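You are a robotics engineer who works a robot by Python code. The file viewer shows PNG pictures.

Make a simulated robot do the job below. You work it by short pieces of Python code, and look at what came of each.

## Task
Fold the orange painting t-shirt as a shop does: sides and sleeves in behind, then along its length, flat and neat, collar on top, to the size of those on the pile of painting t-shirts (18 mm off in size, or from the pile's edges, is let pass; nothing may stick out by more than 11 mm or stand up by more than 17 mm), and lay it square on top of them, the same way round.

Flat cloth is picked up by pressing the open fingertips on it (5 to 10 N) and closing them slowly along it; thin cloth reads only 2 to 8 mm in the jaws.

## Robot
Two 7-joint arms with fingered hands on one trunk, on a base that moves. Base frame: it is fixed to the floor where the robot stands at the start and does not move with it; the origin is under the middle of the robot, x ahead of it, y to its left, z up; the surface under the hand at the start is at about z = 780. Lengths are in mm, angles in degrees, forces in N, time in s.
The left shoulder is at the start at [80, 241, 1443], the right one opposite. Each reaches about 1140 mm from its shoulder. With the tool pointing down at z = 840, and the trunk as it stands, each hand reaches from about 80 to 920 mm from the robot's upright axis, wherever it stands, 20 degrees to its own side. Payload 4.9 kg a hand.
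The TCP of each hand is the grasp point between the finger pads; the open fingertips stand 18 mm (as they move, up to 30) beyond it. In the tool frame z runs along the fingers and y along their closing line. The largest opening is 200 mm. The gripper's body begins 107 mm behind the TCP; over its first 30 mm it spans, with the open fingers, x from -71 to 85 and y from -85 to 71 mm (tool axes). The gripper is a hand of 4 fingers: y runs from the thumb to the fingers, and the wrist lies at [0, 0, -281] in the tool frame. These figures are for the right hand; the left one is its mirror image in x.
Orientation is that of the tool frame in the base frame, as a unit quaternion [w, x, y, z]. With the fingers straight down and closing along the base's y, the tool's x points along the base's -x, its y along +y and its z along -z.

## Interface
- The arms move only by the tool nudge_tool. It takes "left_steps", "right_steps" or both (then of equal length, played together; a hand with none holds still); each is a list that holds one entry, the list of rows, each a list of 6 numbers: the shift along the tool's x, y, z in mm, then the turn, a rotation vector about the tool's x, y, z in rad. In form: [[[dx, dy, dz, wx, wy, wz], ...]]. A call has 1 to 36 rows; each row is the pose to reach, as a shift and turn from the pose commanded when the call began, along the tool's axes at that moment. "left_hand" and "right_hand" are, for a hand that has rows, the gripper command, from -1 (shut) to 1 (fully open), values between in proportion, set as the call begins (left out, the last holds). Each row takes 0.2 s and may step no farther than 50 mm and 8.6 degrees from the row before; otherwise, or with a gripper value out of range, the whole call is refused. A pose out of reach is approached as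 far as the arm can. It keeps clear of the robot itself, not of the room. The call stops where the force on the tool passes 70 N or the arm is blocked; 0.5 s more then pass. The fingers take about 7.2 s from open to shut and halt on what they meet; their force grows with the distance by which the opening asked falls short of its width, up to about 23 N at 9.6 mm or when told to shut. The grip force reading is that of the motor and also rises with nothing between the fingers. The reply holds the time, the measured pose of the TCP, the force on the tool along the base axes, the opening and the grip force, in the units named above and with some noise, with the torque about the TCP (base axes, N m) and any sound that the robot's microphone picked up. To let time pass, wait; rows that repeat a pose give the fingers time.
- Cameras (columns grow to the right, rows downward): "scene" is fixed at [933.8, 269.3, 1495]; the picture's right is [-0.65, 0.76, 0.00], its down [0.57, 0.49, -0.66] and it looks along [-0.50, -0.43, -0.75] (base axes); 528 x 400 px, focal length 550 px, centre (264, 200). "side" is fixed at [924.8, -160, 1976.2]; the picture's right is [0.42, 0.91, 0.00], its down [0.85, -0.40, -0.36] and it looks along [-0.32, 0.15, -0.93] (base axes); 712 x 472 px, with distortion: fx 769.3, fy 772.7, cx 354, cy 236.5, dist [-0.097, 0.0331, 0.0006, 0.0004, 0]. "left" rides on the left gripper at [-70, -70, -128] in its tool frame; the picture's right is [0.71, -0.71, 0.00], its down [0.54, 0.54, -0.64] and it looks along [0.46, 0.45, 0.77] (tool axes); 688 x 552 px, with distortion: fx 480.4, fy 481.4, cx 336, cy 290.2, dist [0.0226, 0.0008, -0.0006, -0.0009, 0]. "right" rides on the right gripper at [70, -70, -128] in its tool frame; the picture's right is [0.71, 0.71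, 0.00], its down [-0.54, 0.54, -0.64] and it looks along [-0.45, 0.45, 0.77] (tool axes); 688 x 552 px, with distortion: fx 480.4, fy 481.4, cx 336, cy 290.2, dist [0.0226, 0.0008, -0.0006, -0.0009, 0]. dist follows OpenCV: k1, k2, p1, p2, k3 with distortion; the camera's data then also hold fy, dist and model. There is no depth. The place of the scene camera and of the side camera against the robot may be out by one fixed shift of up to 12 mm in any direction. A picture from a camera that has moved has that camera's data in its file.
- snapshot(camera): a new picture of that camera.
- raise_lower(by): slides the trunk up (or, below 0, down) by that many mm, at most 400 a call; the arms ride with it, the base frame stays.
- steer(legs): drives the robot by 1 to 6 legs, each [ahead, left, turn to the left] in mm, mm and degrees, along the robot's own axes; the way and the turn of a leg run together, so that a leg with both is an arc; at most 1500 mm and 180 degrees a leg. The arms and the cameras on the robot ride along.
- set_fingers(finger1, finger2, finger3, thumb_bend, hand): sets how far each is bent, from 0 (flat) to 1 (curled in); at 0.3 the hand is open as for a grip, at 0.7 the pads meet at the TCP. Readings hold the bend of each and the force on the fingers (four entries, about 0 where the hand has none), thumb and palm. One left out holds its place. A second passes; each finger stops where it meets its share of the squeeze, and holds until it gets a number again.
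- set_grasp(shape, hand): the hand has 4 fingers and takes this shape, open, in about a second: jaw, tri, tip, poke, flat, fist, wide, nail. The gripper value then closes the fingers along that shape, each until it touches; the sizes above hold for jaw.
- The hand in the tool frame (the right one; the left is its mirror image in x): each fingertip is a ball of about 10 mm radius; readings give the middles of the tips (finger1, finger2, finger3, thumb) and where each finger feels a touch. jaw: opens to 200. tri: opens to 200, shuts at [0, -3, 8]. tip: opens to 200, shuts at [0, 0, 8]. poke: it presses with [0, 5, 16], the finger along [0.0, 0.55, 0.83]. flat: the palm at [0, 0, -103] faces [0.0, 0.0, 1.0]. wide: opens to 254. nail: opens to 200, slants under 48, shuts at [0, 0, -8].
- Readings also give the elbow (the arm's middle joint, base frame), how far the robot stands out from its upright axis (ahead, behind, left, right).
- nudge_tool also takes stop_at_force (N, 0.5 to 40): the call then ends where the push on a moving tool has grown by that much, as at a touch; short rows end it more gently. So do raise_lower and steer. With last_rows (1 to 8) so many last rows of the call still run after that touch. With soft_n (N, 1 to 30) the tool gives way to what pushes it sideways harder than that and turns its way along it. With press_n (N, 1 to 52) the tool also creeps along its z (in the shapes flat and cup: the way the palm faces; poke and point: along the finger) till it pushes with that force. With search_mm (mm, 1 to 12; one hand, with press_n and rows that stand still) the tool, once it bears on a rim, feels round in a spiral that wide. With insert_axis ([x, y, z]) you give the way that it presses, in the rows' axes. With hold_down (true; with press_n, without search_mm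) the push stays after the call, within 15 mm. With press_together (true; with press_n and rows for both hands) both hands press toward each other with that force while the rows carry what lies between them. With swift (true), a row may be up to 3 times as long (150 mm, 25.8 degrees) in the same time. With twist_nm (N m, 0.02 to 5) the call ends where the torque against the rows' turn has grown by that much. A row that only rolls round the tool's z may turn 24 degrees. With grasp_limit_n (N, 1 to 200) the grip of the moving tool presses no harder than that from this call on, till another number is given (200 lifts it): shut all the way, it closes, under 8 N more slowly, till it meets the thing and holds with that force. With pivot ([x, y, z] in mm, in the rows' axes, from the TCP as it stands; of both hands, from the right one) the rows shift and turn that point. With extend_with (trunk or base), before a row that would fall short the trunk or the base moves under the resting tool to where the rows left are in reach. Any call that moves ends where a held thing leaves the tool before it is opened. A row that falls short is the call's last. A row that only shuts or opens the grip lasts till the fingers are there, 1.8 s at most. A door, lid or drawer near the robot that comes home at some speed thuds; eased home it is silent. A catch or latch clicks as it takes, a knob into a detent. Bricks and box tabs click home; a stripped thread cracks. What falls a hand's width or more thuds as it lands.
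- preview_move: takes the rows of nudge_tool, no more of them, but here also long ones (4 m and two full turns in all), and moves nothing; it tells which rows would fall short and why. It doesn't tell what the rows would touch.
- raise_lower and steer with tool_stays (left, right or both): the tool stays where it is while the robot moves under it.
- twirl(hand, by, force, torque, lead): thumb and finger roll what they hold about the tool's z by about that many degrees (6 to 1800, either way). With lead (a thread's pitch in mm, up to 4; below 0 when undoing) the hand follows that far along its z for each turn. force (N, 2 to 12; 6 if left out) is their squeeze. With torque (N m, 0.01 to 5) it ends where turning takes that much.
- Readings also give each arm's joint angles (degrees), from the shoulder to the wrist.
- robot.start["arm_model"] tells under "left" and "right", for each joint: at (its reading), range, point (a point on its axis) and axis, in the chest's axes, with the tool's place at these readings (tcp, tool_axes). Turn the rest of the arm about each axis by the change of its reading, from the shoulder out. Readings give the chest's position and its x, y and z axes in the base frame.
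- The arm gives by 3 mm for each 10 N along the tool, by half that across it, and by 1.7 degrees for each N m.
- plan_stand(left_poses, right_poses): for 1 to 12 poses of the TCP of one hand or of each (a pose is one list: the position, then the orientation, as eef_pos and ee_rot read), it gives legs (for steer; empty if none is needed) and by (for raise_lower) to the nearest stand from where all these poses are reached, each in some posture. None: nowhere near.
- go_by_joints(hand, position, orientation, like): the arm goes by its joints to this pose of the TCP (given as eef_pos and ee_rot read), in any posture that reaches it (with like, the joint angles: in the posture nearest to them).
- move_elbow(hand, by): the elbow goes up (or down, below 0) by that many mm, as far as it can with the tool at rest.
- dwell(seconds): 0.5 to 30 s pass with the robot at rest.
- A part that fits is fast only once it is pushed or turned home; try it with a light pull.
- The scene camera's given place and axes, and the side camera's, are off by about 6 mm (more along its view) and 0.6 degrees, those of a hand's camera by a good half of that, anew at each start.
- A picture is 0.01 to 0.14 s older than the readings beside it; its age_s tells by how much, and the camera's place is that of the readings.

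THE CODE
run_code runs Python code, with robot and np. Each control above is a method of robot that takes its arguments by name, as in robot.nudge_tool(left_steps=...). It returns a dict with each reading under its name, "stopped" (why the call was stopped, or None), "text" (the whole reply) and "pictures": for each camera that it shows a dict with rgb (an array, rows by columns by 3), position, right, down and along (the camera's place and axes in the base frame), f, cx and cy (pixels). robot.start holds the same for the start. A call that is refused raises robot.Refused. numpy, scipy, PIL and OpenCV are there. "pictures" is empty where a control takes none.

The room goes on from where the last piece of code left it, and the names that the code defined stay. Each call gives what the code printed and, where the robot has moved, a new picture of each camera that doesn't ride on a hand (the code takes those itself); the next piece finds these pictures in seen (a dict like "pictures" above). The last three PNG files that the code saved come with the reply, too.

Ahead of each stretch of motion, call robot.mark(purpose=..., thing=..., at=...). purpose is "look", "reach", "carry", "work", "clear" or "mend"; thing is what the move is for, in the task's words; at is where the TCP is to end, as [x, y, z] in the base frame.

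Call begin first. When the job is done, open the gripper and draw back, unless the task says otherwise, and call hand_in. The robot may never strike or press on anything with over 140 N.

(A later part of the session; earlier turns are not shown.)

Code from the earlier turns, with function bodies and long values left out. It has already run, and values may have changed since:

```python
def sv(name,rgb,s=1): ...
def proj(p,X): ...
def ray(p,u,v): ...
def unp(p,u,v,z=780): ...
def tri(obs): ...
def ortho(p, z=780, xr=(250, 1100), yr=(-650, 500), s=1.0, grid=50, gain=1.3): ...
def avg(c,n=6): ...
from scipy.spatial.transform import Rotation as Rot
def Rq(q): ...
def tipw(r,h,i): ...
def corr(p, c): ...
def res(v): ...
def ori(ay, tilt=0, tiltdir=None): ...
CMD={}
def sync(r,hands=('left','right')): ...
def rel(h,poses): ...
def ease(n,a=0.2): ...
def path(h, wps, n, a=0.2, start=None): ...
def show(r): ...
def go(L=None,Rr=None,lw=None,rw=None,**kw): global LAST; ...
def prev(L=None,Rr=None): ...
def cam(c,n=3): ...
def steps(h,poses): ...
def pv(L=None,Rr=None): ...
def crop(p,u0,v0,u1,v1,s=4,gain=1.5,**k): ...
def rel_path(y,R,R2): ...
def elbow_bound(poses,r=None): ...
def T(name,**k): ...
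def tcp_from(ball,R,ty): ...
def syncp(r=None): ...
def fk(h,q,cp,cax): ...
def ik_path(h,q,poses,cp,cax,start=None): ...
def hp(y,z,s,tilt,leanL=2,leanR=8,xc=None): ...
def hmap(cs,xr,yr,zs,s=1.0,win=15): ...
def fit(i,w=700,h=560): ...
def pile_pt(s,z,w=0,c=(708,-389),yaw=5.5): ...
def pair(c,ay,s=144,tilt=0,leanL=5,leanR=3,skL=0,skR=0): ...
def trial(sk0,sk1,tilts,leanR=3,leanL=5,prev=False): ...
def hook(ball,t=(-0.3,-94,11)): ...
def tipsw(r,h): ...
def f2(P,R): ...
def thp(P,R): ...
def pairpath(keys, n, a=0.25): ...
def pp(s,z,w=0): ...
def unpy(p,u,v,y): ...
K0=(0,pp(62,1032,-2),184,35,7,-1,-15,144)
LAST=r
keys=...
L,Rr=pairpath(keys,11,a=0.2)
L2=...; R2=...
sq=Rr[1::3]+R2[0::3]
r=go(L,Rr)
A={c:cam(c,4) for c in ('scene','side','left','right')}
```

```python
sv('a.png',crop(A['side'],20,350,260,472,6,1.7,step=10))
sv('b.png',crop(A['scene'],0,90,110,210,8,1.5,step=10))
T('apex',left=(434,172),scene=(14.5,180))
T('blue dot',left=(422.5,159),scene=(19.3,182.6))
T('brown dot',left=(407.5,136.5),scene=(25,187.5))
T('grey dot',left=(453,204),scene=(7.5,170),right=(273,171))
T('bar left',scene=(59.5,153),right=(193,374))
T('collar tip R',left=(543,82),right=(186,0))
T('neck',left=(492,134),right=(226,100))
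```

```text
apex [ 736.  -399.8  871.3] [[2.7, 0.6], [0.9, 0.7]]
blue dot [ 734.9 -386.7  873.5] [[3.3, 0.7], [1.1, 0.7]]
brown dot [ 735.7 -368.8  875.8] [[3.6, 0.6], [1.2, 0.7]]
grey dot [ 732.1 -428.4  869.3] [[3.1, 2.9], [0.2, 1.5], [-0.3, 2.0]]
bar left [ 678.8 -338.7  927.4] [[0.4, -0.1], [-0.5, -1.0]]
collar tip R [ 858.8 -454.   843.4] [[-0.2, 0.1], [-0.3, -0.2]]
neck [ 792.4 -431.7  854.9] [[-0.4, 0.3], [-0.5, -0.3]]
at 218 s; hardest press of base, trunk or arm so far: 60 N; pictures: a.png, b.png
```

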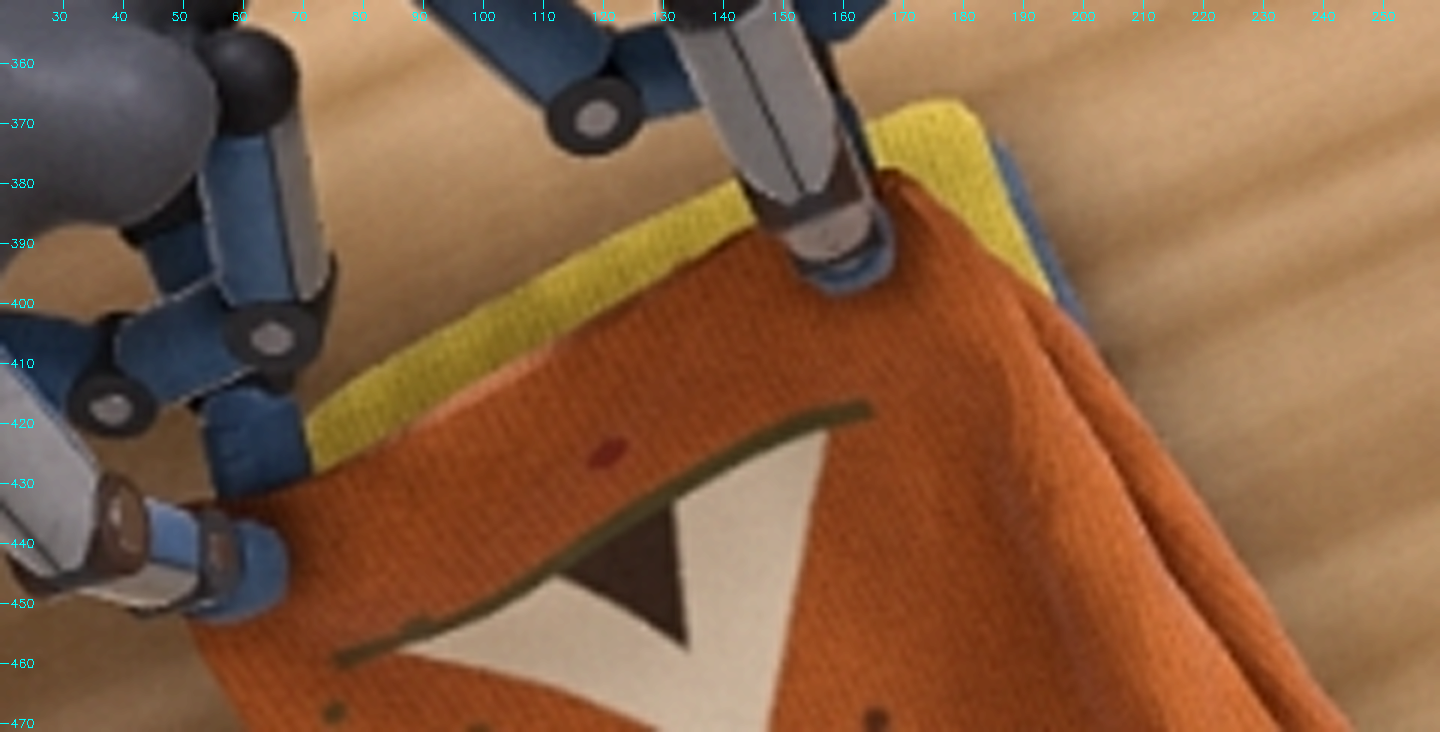

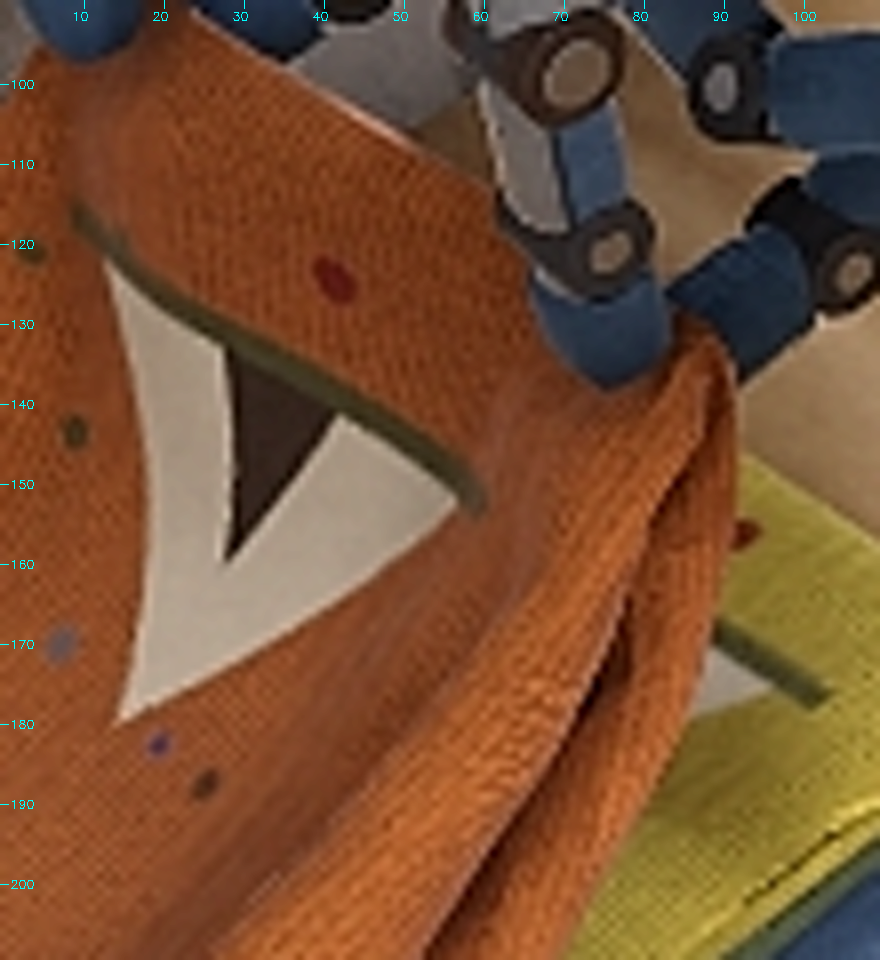

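```python
L2,R2=pairpath([(0,)+keys[-1][1:],(0.45,pp(-97,916,1),184,38,8,-3,-15,144),(0.78,pp(-115,884,2),184,40,8,-2,-15,144),(1,pp(-122,860,2),184,40,7,-1,-15,144)],11)
r=go(L2,R2); print(tipsw(r,'left'),tipsw(r,'right'))
A={c:cam(c,4) for c in ('scene','side','left','right')}
sv('a.png',np.hstack([crop(A[h],0,0,688,552,1.2,1.5,step=40) for h in ('left','right')]))
sv('b.png',crop(A['scene'],0,90,160,300,5,1.5,step=20))
sv('c.png',np.hstack([ortho(A[c],z,(560,880),(-530,-240),2.8,25,1.4) for c,z in (('scene',855),('side',855))]))
```

```text
t 221.5 stopped None chest [4.8, 94.4, 1443.8]
left [577.7, -326.4, 862.3] z [ 0.64 -0.08 -0.76] ay -176.3 F [0.2, -1.0, 1.8] w 125.3 gf 0.2 ff [0.1, 0.0, 0.0, 0.0, 0.1, 0.0] tips [-1.8, 12.0, 8.0] [0.2, -8.7, 8.2] q [-10.8, 68.4, -111.0, 72.9, -146.1, 79.8, 125.3] el [491.0, 56.0, 1266.0]
right [587.2, -471.6, 865.5] z [ 0.64  0.02 -0.77] ay 164.6 F [-1.5, -0.9, 1.5] w 108.1 gf 0.0 ff [0.0, 0.0, 0.1, 0.0, 0.0, 0.0] tips [-2.1, 13.0, 9.7] [-0.2, -10.7, 8.2] q [73.9, 57.5, -108.7, 96.9, 44.2, -39.2, -150.5] el [7.0, -526.0, 1193.0]
[[ 573.  -186.6  857.8]
 [ 573.7 -325.8  848.3]
 [ 541.9 -295.6  902.8]
 [ 589.6 -326.8  861.7]] [[ 571.1 -591.1  846.7]
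 [ 583.9 -466.6  850.3]
 [ 546.8 -498.5  905.1]
 [ 600.6 -473.4  865.9]]
at 222 s; hardest press of base, trunk or arm so far: 60 N; pictures: scene, side, a.png, b.png, c.png
```

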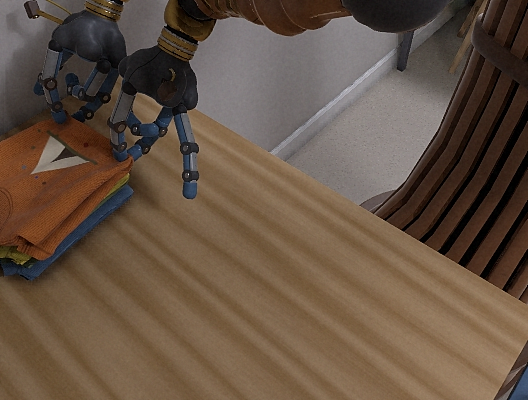

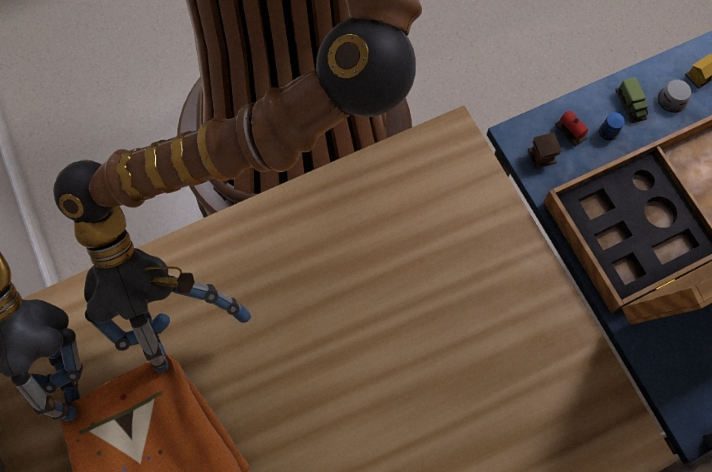

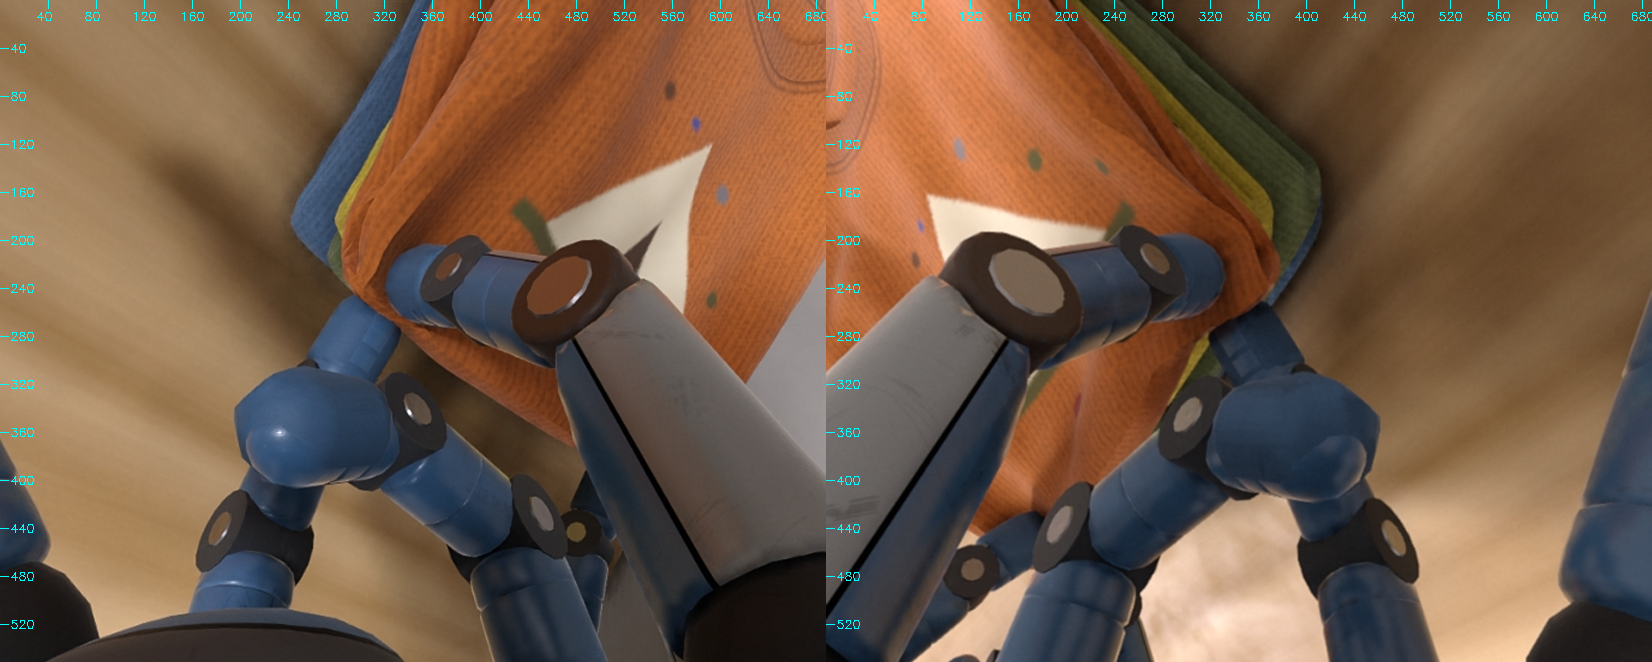

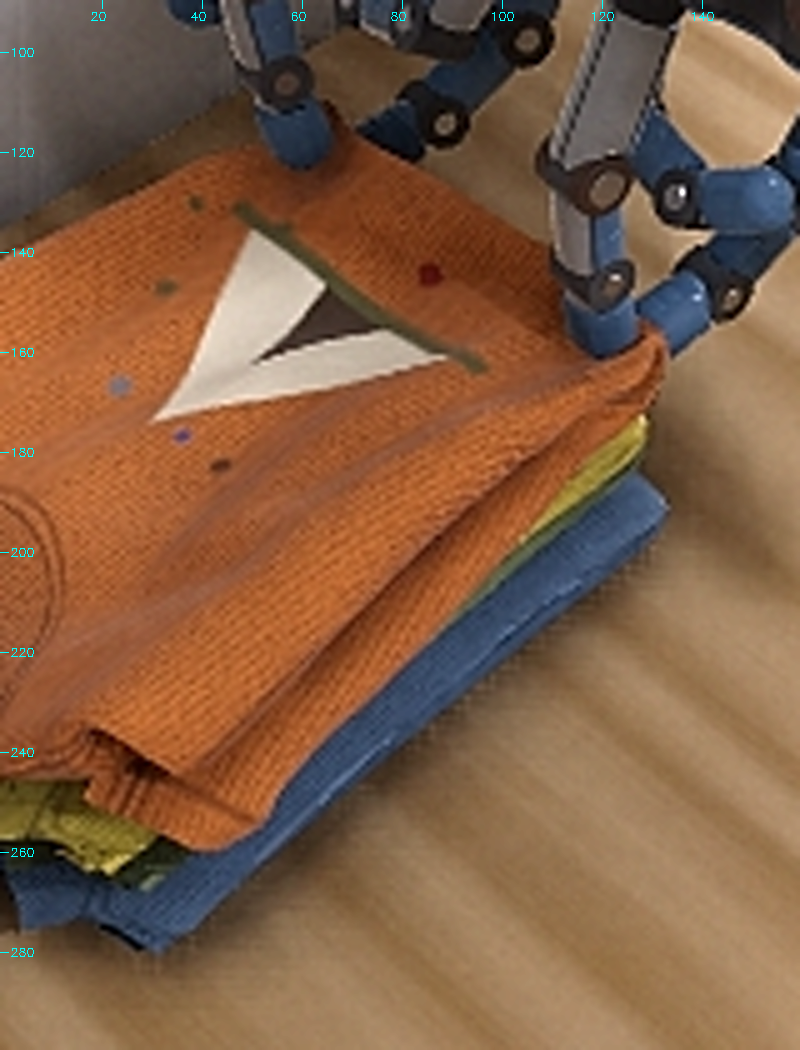

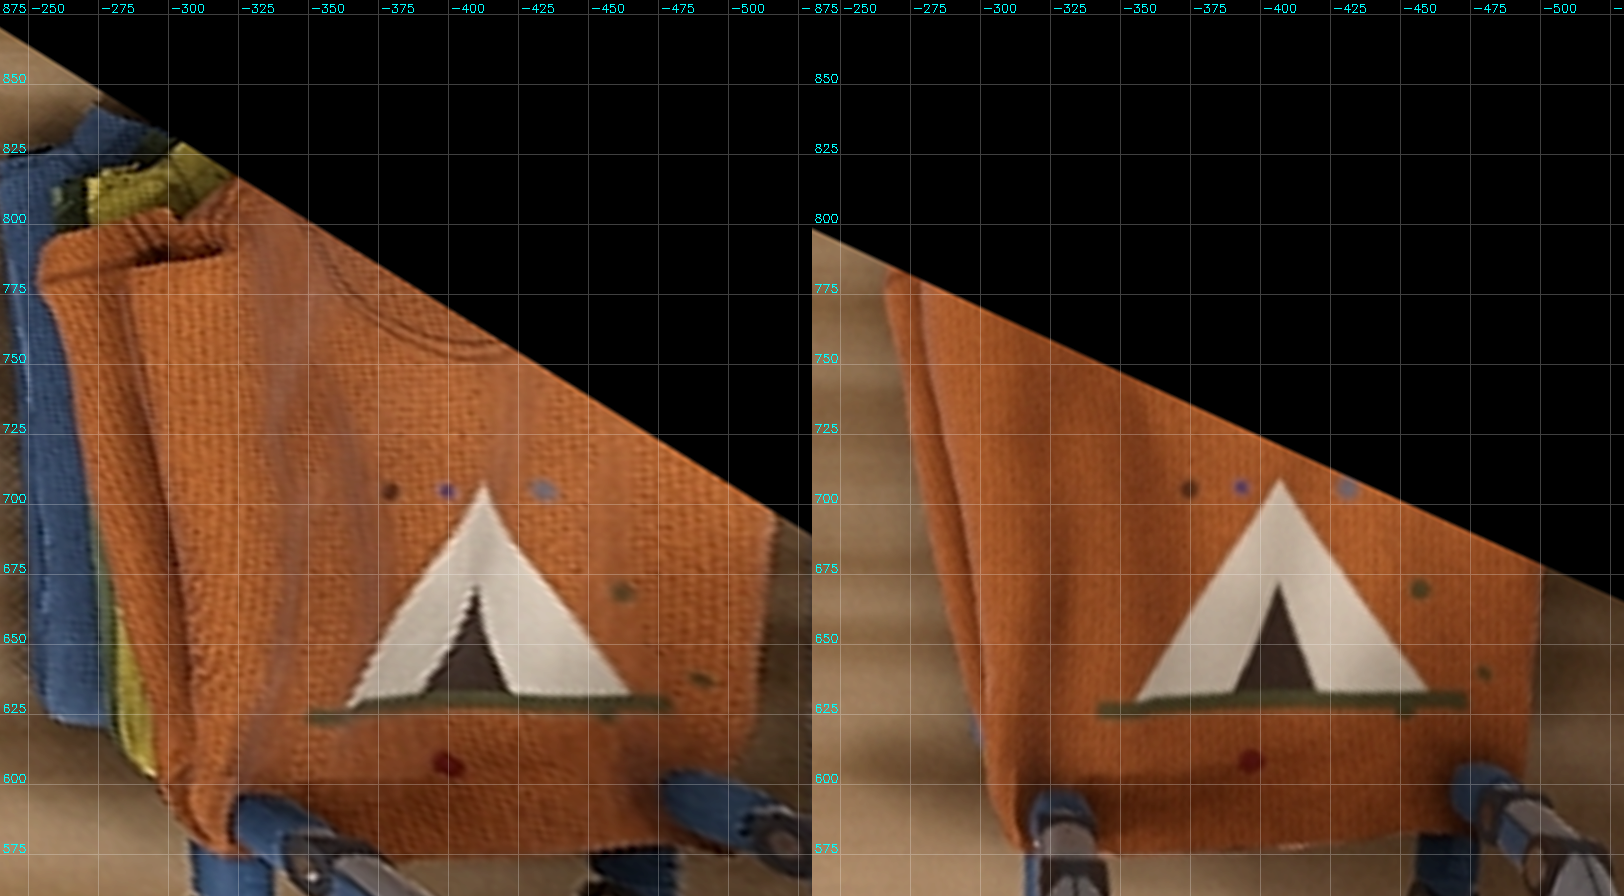

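```python
L,Rr=pairpath([(0,pp(-122,860,2),184,40,7,-1,-15,144),(1,pp(-113,860,3),184,40,7,-1,-15,144)],3)
r=go(L,Rr)
robot.mark(purpose="clear",thing="orange painting t-shirt",at=[570,-400,915])
r=robot.set_fingers(finger2=0.61,thumb_bend=0.63,hand='left')
r=robot.set_fingers(finger2=0.61,thumb_bend=0.63,hand='right'); LAST=r
A={c:cam(c,3) for c in ('scene','side','left','right')}
sv('a.png',np.hstack([crop(A[h],0,0,688,552,1.2,1.5,step=40) for h in ('left','right')]))
sv('b.png',crop(A['scene'],0,90,160,300,5,1.5,step=20))
print(tipsw(r,'left'),tipsw(r,'right'))
```

```text
t 223.4 stopped None chest [4.4, 94.4, 1443.8]
left [586.5, -325.5, 862.8] z [ 0.64 -0.08 -0.76] ay -176.3 F [-3.3, -1.2, 2.4] w 125.3 gf 0.1 ff [0.1, 0.0, 0.0, 0.0, 0.0, 0.1] tips [-1.8, 12.0, 8.0] [0.2, -8.7, 8.2] q [-10.3, 68.5, -110.9, 72.4, -146.0, 79.1, 124.6] el [493.0, 59.0, 1266.0]
right [596.6, -469.6, 864.7] z [ 0.64  0.03 -0.77] ay 164.2 F [-3.9, -2.2, 1.0] w 108.1 gf 0.0 ff [0.1, 0.0, 0.0, 0.1, 0.1, 0.0] tips [-2.2, 11.7, 9.5] [-0.2, -10.7, 8.2] q [72.6, 57.4, -108.1, 95.6, 44.7, -38.6, -150.6] el [16.0, -525.0, 1192.0]
[[ 582.5 -185.7  857.9]
 [ 567.6 -327.6  835. ]
 [ 551.4 -294.7  902.7]
 [ 609.7 -324.9  873.4]] [[ 580.9 -589.   844.5]
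 [ 581.  -463.6  839.6]
 [ 556.4 -496.9  903.5]
 [ 622.6 -475.5  874.7]]
at 226 s; hardest press of base, trunk or arm so far: 60 N; pictures: scene, side, a.png, b.png
```

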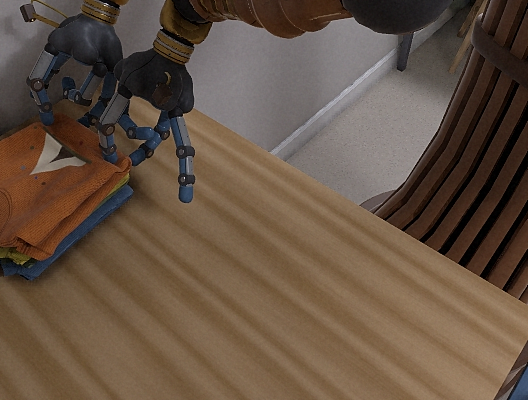

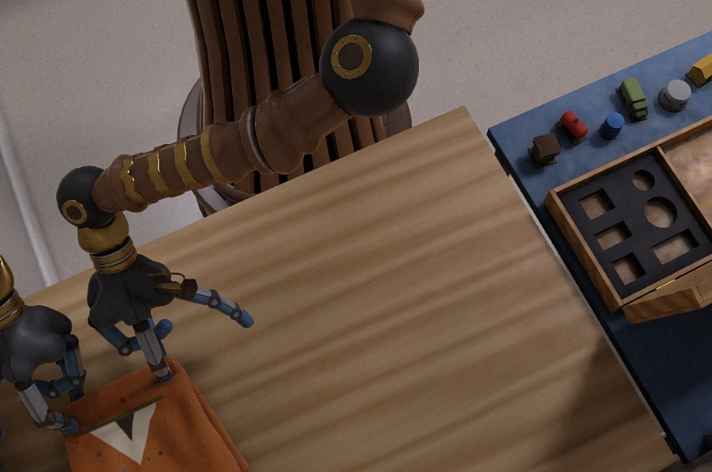

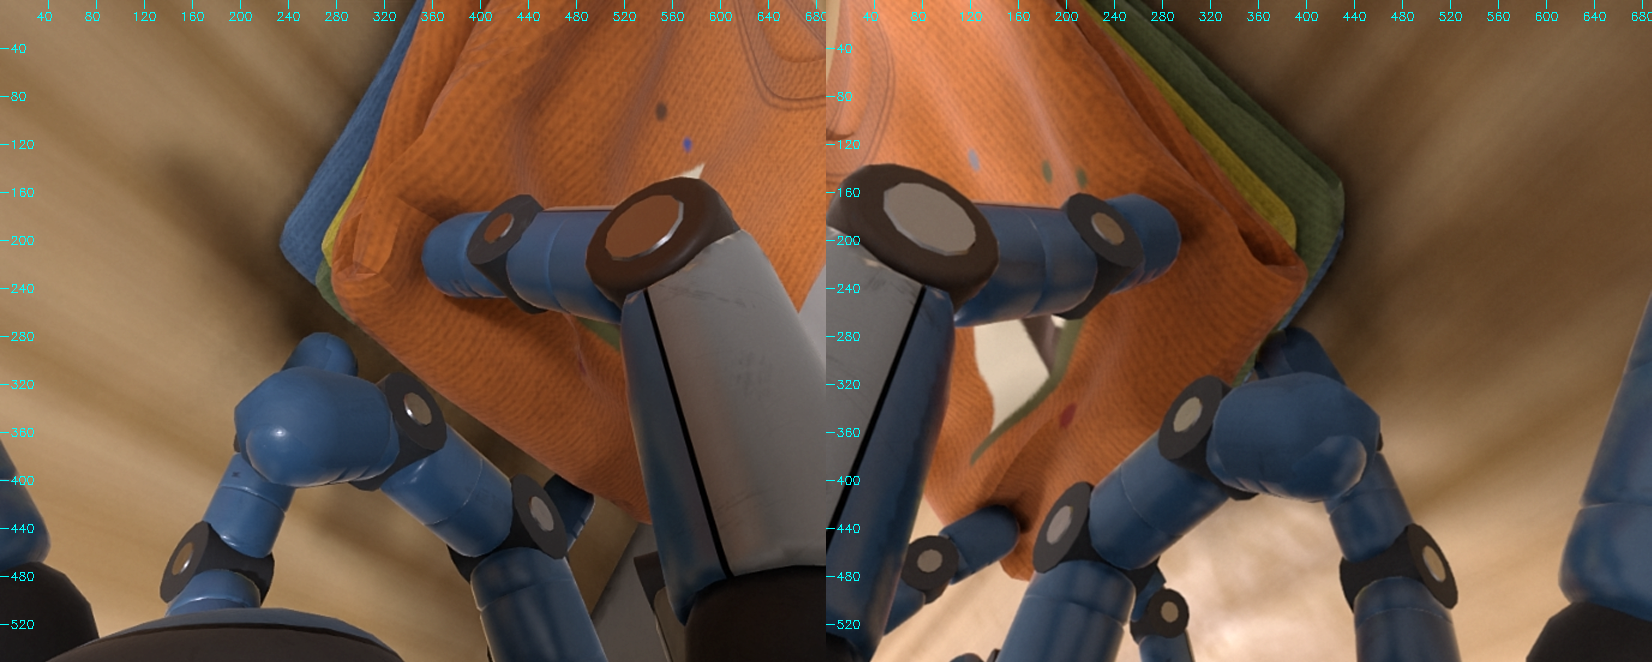

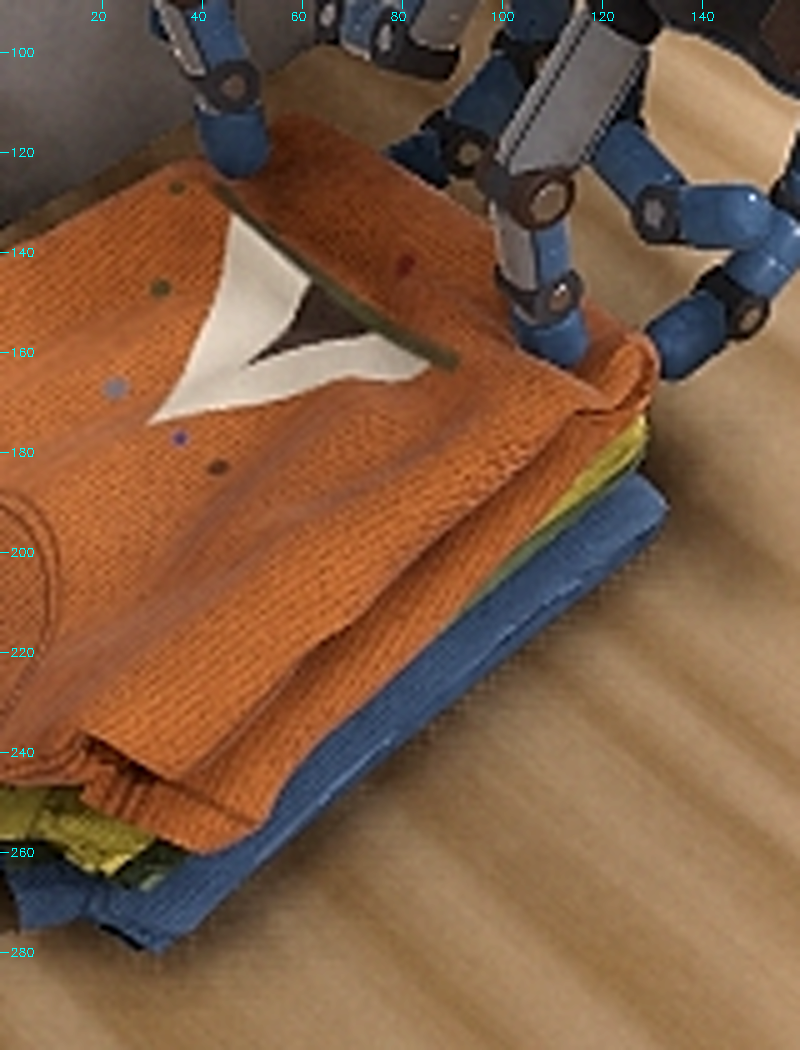

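```python
pl,Rl=CMD['left']; pr,Rr_=CMD['right']
Lp=path('left',[(0.15,pl+[-9,0,7],Rl),(0.4,pl+[-25,5,55],Rl),(1,(520,-190,965),ori(160,28,-20))],11)
Rp=path('right',[(0.15,pr+[-9,0,7],Rr_),(0.4,pr+[-22,2,55],Rr_),(1,(630,-440,975),ori(145,30,0))],11)
print(steps('left',Lp),steps('right',Rp),elbow_bound(Rp),pv(Lp,Rp))
for p,o in zip(Rp[1::3],ik_path('right',LAST['right_joint angles'],Rp[1::3],LAST['chest position'],LAST['chest axes'])): print(np.round(p[0]),o)
Rv=ori(94,20,4)
Rp2=path('right',[(1,(760,-385,925),Rv)],14,start=Rp[-1])
for p,o in zip(Rp[1::3]+Rp2[1::3],ik_path('right',LAST['right_joint angles'],Rp[1::3]+Rp2[1::3],LAST['chest position'],LAST['chest axes'])): print(np.round(p[0]),o)
```

```text
(31.5, 4.2) (25.2, 4.4) -594 every row is in reach
[ 589. -469.  872.] (array([  73.,   58., -108.,   97.,   45.,  -39., -150.]), array([  11., -530., 1194.]), 0)
[ 575. -466.  927.] (array([  76.,   61., -106.,  104.,   46.,  -45., -147.]), array([  -5., -543., 1214.]), 0)
[ 594. -455.  962.] (array([  70.,   61.,  -99.,  105.,   48.,  -58., -134.]), array([  33., -543., 1218.]), 0)
[ 630. -440.  975.] (array([  62.,   61.,  -93.,  100.,   50.,  -64., -124.]), array([  86., -536., 1222.]), 0)
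[ 589. -469.  872.] (array([  73.,   58., -108.,   97.,   45.,  -39., -150.]), array([  11., -530., 1194.]), 0)
[ 575. -466.  927.] (array([  76.,   61., -106.,  104.,   46.,  -45., -147.]), array([  -5., -543., 1214.]), 0)
[ 594. -455.  962.] (array([  70.,   61.,  -99.,  105.,   48.,  -58., -134.]), array([  33., -543., 1218.]), 0)
[ 630. -440.  975.] (array([  62.,   61.,  -93.,  100.,   50.,  -64., -124.]), array([  86., -536., 1222.]), 0)
[ 642. -435.  971.] (array([  60.,   60.,  -92.,   98.,   50.,  -65., -120.]), array([ 101., -529., 1217.]), 0)
[ 674. -422.  958.] (array([  53.,   58.,  -87.,   92.,   49.,  -68., -109.]), array([ 143., -508., 1208.]), 0)
[ 706. -408.  946.] (array([ 46.,  57., -83.,  84.,  49., -70., -98.]), array([ 185., -485., 1204.]), 0)
[ 738. -394.  933.] (array([ 38.,  57., -78.,  76.,  50., -71., -88.]), array([ 225., -458., 1205.]), 0)
[ 760. -385.  925.] (array([ 33.,  57., -75.,  69.,  52., -71., -82.]), array([ 253., -439., 1209.]), 0)
at 226 s; hardest press of base, trunk or arm so far: 60 N; pictures: scene, side
```

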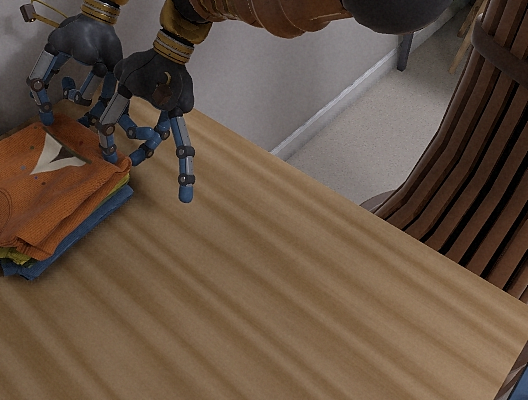

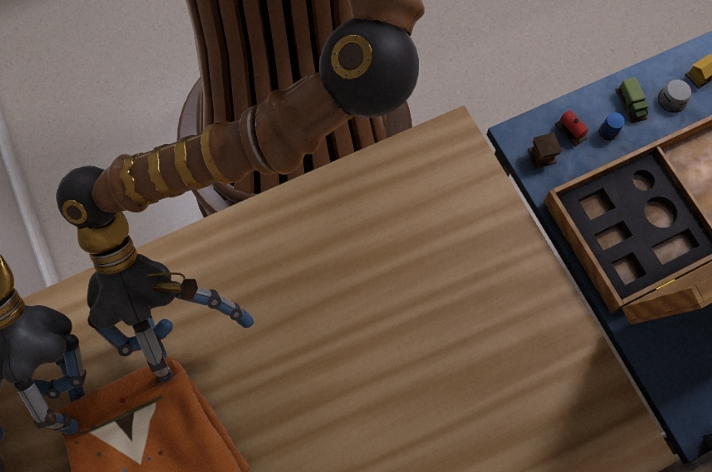

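```python
Lp=path('left',[(0.13,pl+[-9,0,7],Rl),(0.33,pl+[-22,14,52],Rl),(1,(520,-150,975),ori(160,28,-20))],12)
Rp=path('right',[(0.13,pr+[-9,0,7],Rr_),(0.35,pr+[-12,8,55],Rot.from_rotvec([0,0,-0.1]).as_matrix()@Rr_),(1,(660,-400,985),ori(128,27,0))],12)
print(steps('left',Lp),steps('right',Rp),elbow_bound(Rp),pv(Lp,Rp))
o=ik_path('right',LAST['right_joint angles'],Rp,LAST['chest position'],LAST['chest axes']); print([x[1][1] for x in o])
r=go(Lp,Rp)
A={c:cam(c,4) for c in ('scene','side','left','right')}
sv('a.png',np.hstack([crop(A[h],0,0,688,552,1.2,1.5,step=40) for h in ('left','right')]))
sv('b.png',crop(A['scene'],0,90,160,300,5,1.5,step=20))
sv('c.png',np.hstack([ortho(A[c],z,(560,880),(-530,-240),2.8,25,1.4) for c,z in (('left',855),('right',855))]))
```

```text
(31.0, 3.5) (25.6, 5.6) -590 every row is in reach
[np.float64(-528.0), np.float64(-530.0), np.float64(-528.0), np.float64(-528.0), np.float64(-526.0), np.float64(-525.0), np.float64(-523.0), np.float64(-521.0), np.float64(-517.0), np.float64(-511.0), np.float64(-505.0), np.float64(-502.0)]
t 229.3 stopped None chest [5.9, 95.4, 1443.7]
left [519.5, -151.7, 972.0] z [ 0.44 -0.16 -0.88] ay 160.2 F [-1.4, 0.9, -0.3] w 126.7 gf 0.1 ff [0.0, 0.1, 0.0, 0.0, 0.0, 0.0] tips [-0.1, 32.4, 8.3] [0.2, -24.6, 5.8] q [16.4, 80.6, -114.5, 117.9, -137.6, 83.1, 112.4] el [593.0, 234.0, 1354.0]
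right [659.9, -401.3, 983.5] z [ 0.45  0.   -0.89] ay 124.7 F [0.5, -1.2, 0.1] w 110.6 gf 0.0 ff [0.1, 0.1, 0.0, 0.0, 0.0, 0.0] tips [-0.1, 32.3, 8.0] [0.3, -27.0, 8.3] q [55.2, 55.6, -84.9, 98.8, 47.3, -73.5, -107.9] el [128.0, -502.0, 1195.0]
at 229 s; hardest press of base, trunk or arm so far: 60 N; pictures: scene, side, a.png, b.png, c.png
```

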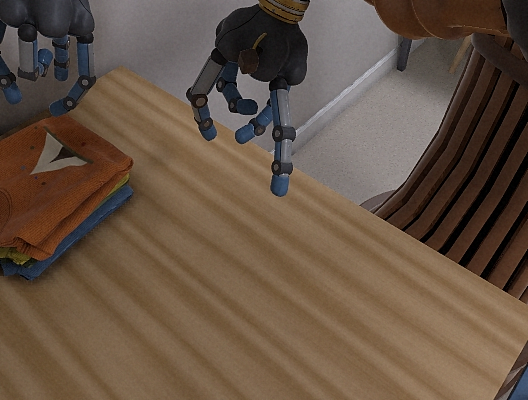

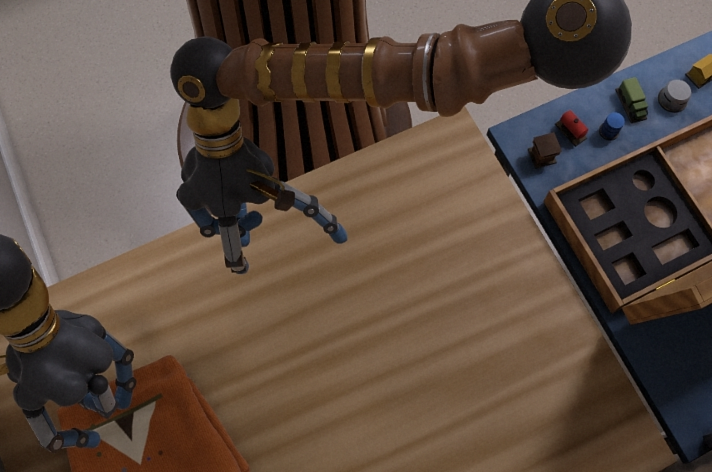

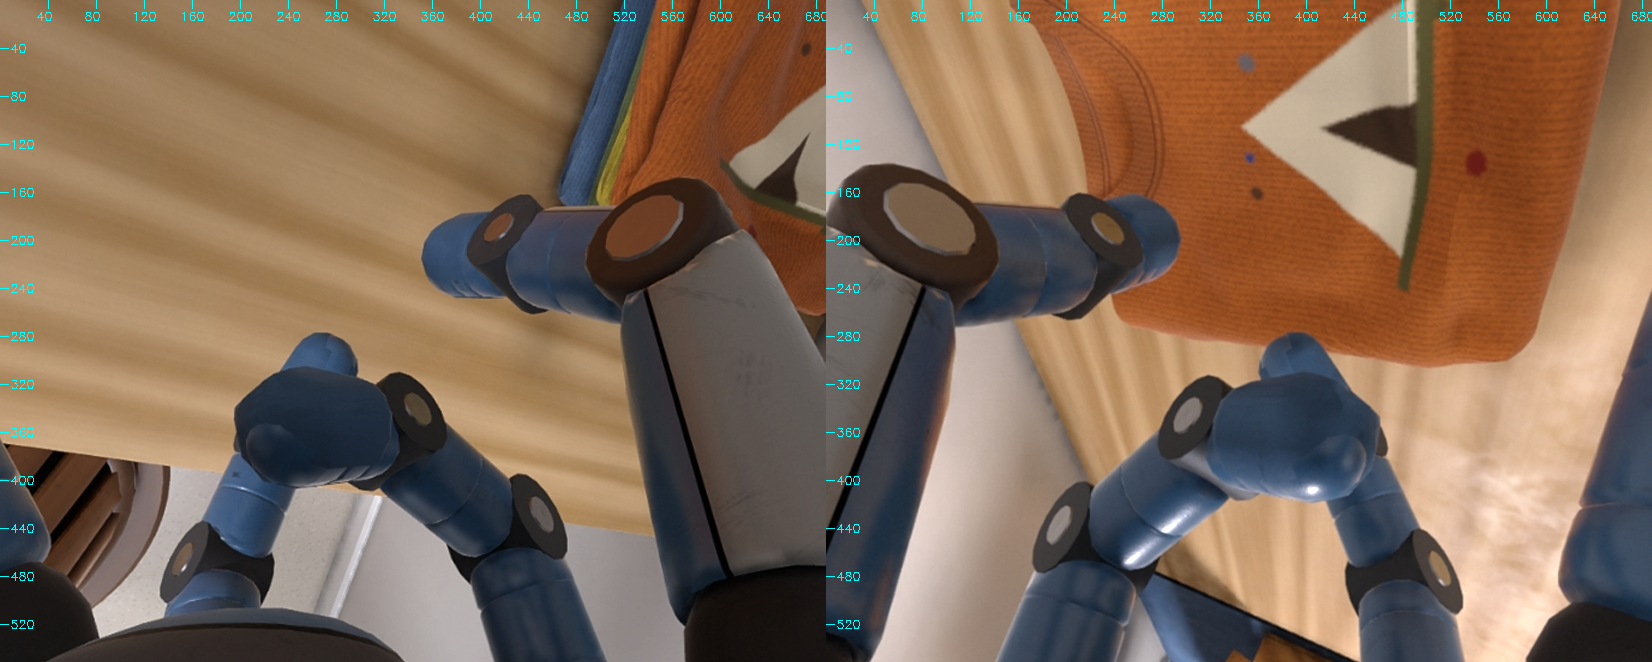

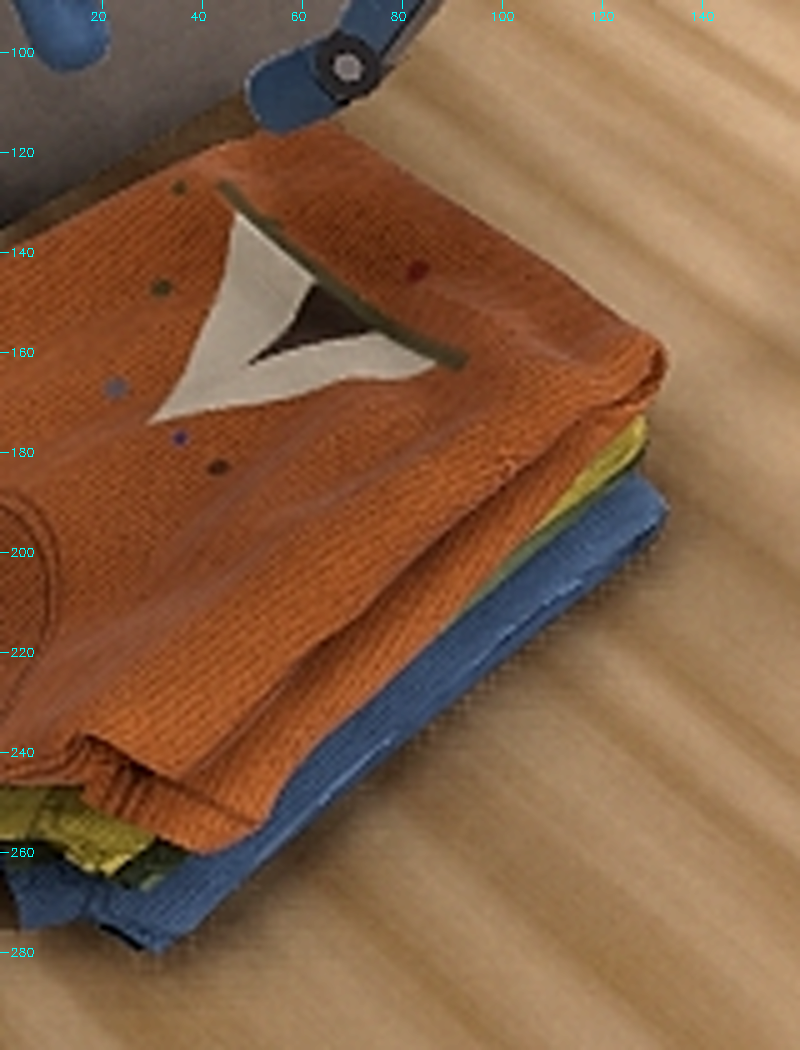

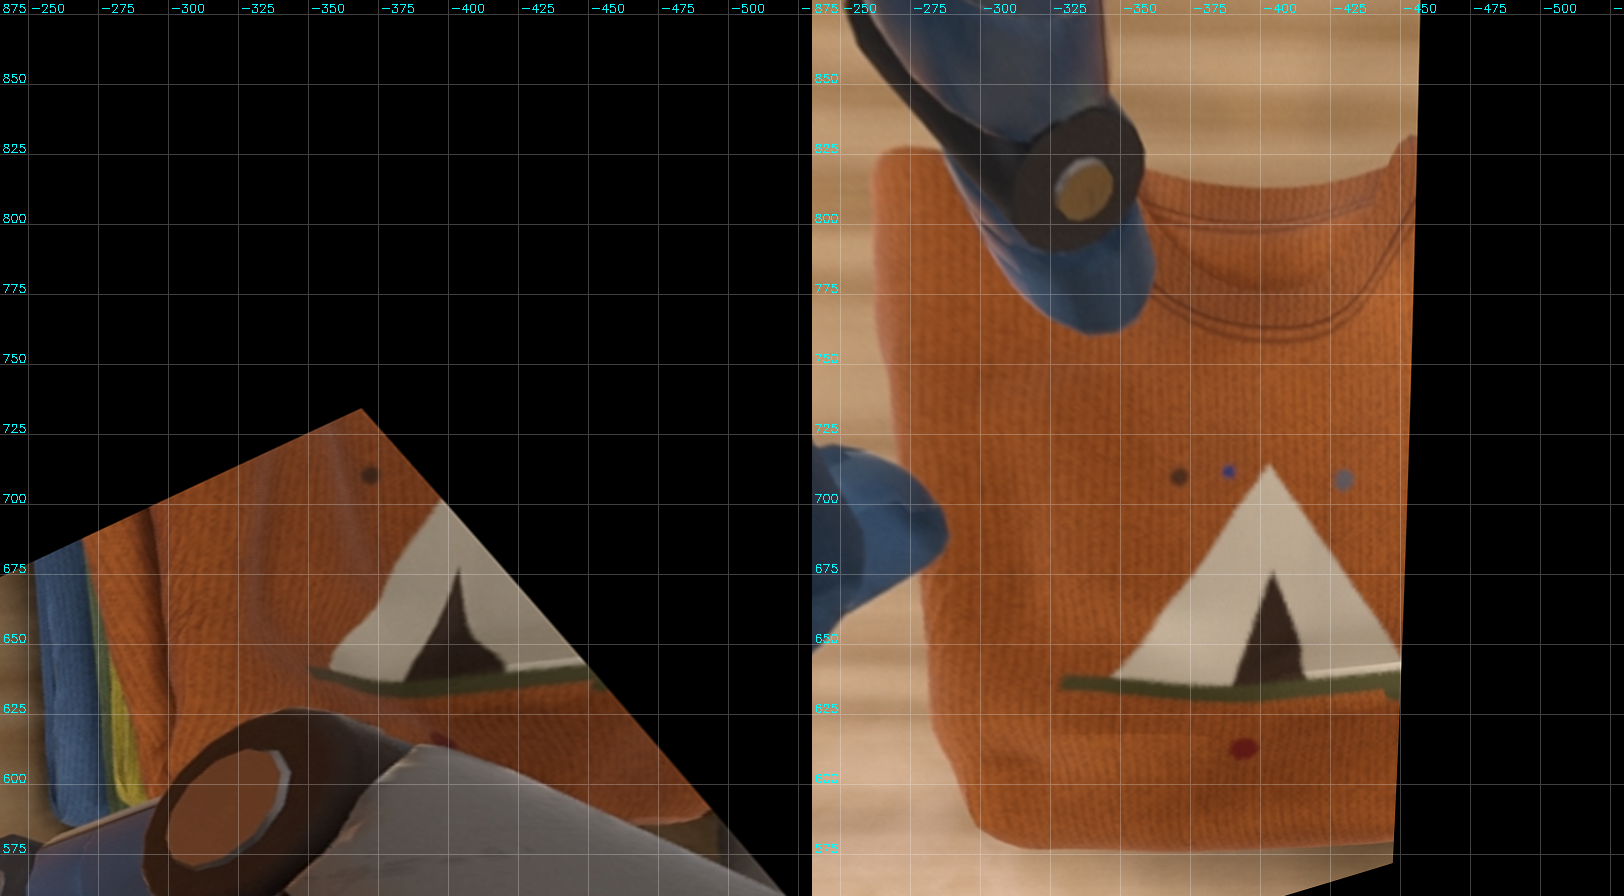

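```python
def camfor(h,p,R):
    c=A[h]; R0=Rq(LAST[h+'_ee_rot']); p0=np.array(LAST[h+'_eef_pos']); M=R@R0.T
    d=dict(c); d['position']=p+M@(c['position']-p0)
    for k in ('right','down','along'): d[k]=M@c[k]
    return d
pts=np.array([[580,-305,850],[585,-495,850],[700,-505,850],[820,-505,850],[835,-450,850],[800,-268,850]])
for p,R in (((720,-450,1020),ori(120,15,-30)),((720,-440,1020),ori(140,22,-20)),((740,-430,1010),ori(120,20,-60)),((750,-420,1000),ori(100,22,-50)),((760,-400,980),ori(94,25,-40)),((760,-385,900),ori(94,20,4)),((770,-385,857),ori(94,20,4))):
    c=camfor('right',np.array(p,float),R); print(p,np.round(c['position']),np.round(proj(c,pts)).tolist(),elbow_bound([(p,R)]))
```

```text
(720, -450, 1020) [ 661. -527. 1147.] [[646.0, 297.0], [678.0, -43.0], [419.0, 2.0], [224.0, 53.0], [235.0, 145.0], [344.0, 345.0]] -511
(720, -440, 1020) [ 677. -521. 1151.] [[578.0, 378.0], [721.0, 86.0], [486.0, 28.0], [280.0, -3.0], [256.0, 93.0], [289.0, 327.0]] -529
(740, -430, 1010) [ 687. -483. 1151.] [[685.0, 324.0], [699.0, -37.0], [441.0, 12.0], [242.0, 68.0], [246.0, 163.0], [353.0, 386.0]] -470
(750, -420, 1000) [ 659. -460. 1125.] [[894.0, 188.0], [780.0, -334.0], [435.0, -86.0], [255.0, 63.0], [288.0, 157.0], [460.0, 358.0]] -473
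(760, -400, 980) [ 652. -437. 1091.] [[1093.0, 76.0], [937.0, -806.0], [417.0, -213.0], [237.0, 14.0], [285.0, 118.0], [493.0, 330.0]] -473
(760, -385, 900) [ 654. -459.  994.] [[1230.0, 69.0], [21297.0, -52683.0], [168.0, -467.0], [-2.0, -6.0], [126.0, 134.0], [435.0, 339.0]] -473
(770, -385, 857) [ 664. -459.  951.] [[1633.0, 186.0], [-10000.0, 34017.0], [39.0, -612.0], [-92.0, 42.0], [79.0, 196.0], [441.0, 408.0]] -449
at 229 s; hardest press of base, trunk or arm so far: 60 N; pictures: none, as the robot has not moved
```

```python
robot.mark(purpose="look",thing="orange painting t-shirt (wall side)",at=[725,-458,1028])
r=robot.set_fingers(finger1=1.0,finger2=0.15,finger3=0.0,thumb_bend=0.15,hand='right'); LAST=r
A1=dict(A)
Rp=path('right',[(1,(725,-458,1028),ori(122,17,-35))],9)
r=go(None,Rp); print(r['right_fingertips'],r['right_bend'])
A={c:cam(c,4) for c in ('scene','side','right')}
sv('a.png',crop(A['right'],0,0,688,552,1.9,1.4,step=40))
sv('c.png',ortho(A['right'],855,(560,880),(-540,-240),3,25,1.4))
```

```text
t 232.9 stopped None chest [7.0, 95.9, 1443.7]
left [519.6, -151.2, 972.1] z [ 0.44 -0.16 -0.88] ay 160.3 F [-1.0, 0.8, -0.5] w 126.7 gf 0.1 ff [0.0, 0.0, 0.1, 0.1, 0.0, 0.1] tips [-0.1, 32.4, 8.3] [0.2, -24.6, 5.8] q [16.3, 80.6, -114.4, 118.0, -137.6, 83.3, 112.5] el [593.0, 234.0, 1354.0]
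right [725.5, -458.8, 1026.8] z [ 0.24 -0.16 -0.96] ay 121.0 F [0.9, -0.4, -1.0] w 125.6 gf 0.1 ff [0.1, 0.1, 0.1, 0.0, 0.0, 0.1] tips [-0.8, 132.0, -3.3] [-0.8, -140.4, -9.2] q [38.6, 67.2, -78.8, 78.0, 52.1, -84.3, -106.0] el [245.0, -487.0, 1278.0]
[[-8.7, 0.5, -21.4], [-0.8, 132.0, -3.3], [-77.6, 0.2, 13.1], [-0.8, -140.4, -9.2]] [0.83, 0.15, 0.42, 0.15]
at 233 s; hardest press of base, trunk or arm so far: 60 N; pictures: scene, side, a.png, c.png
```

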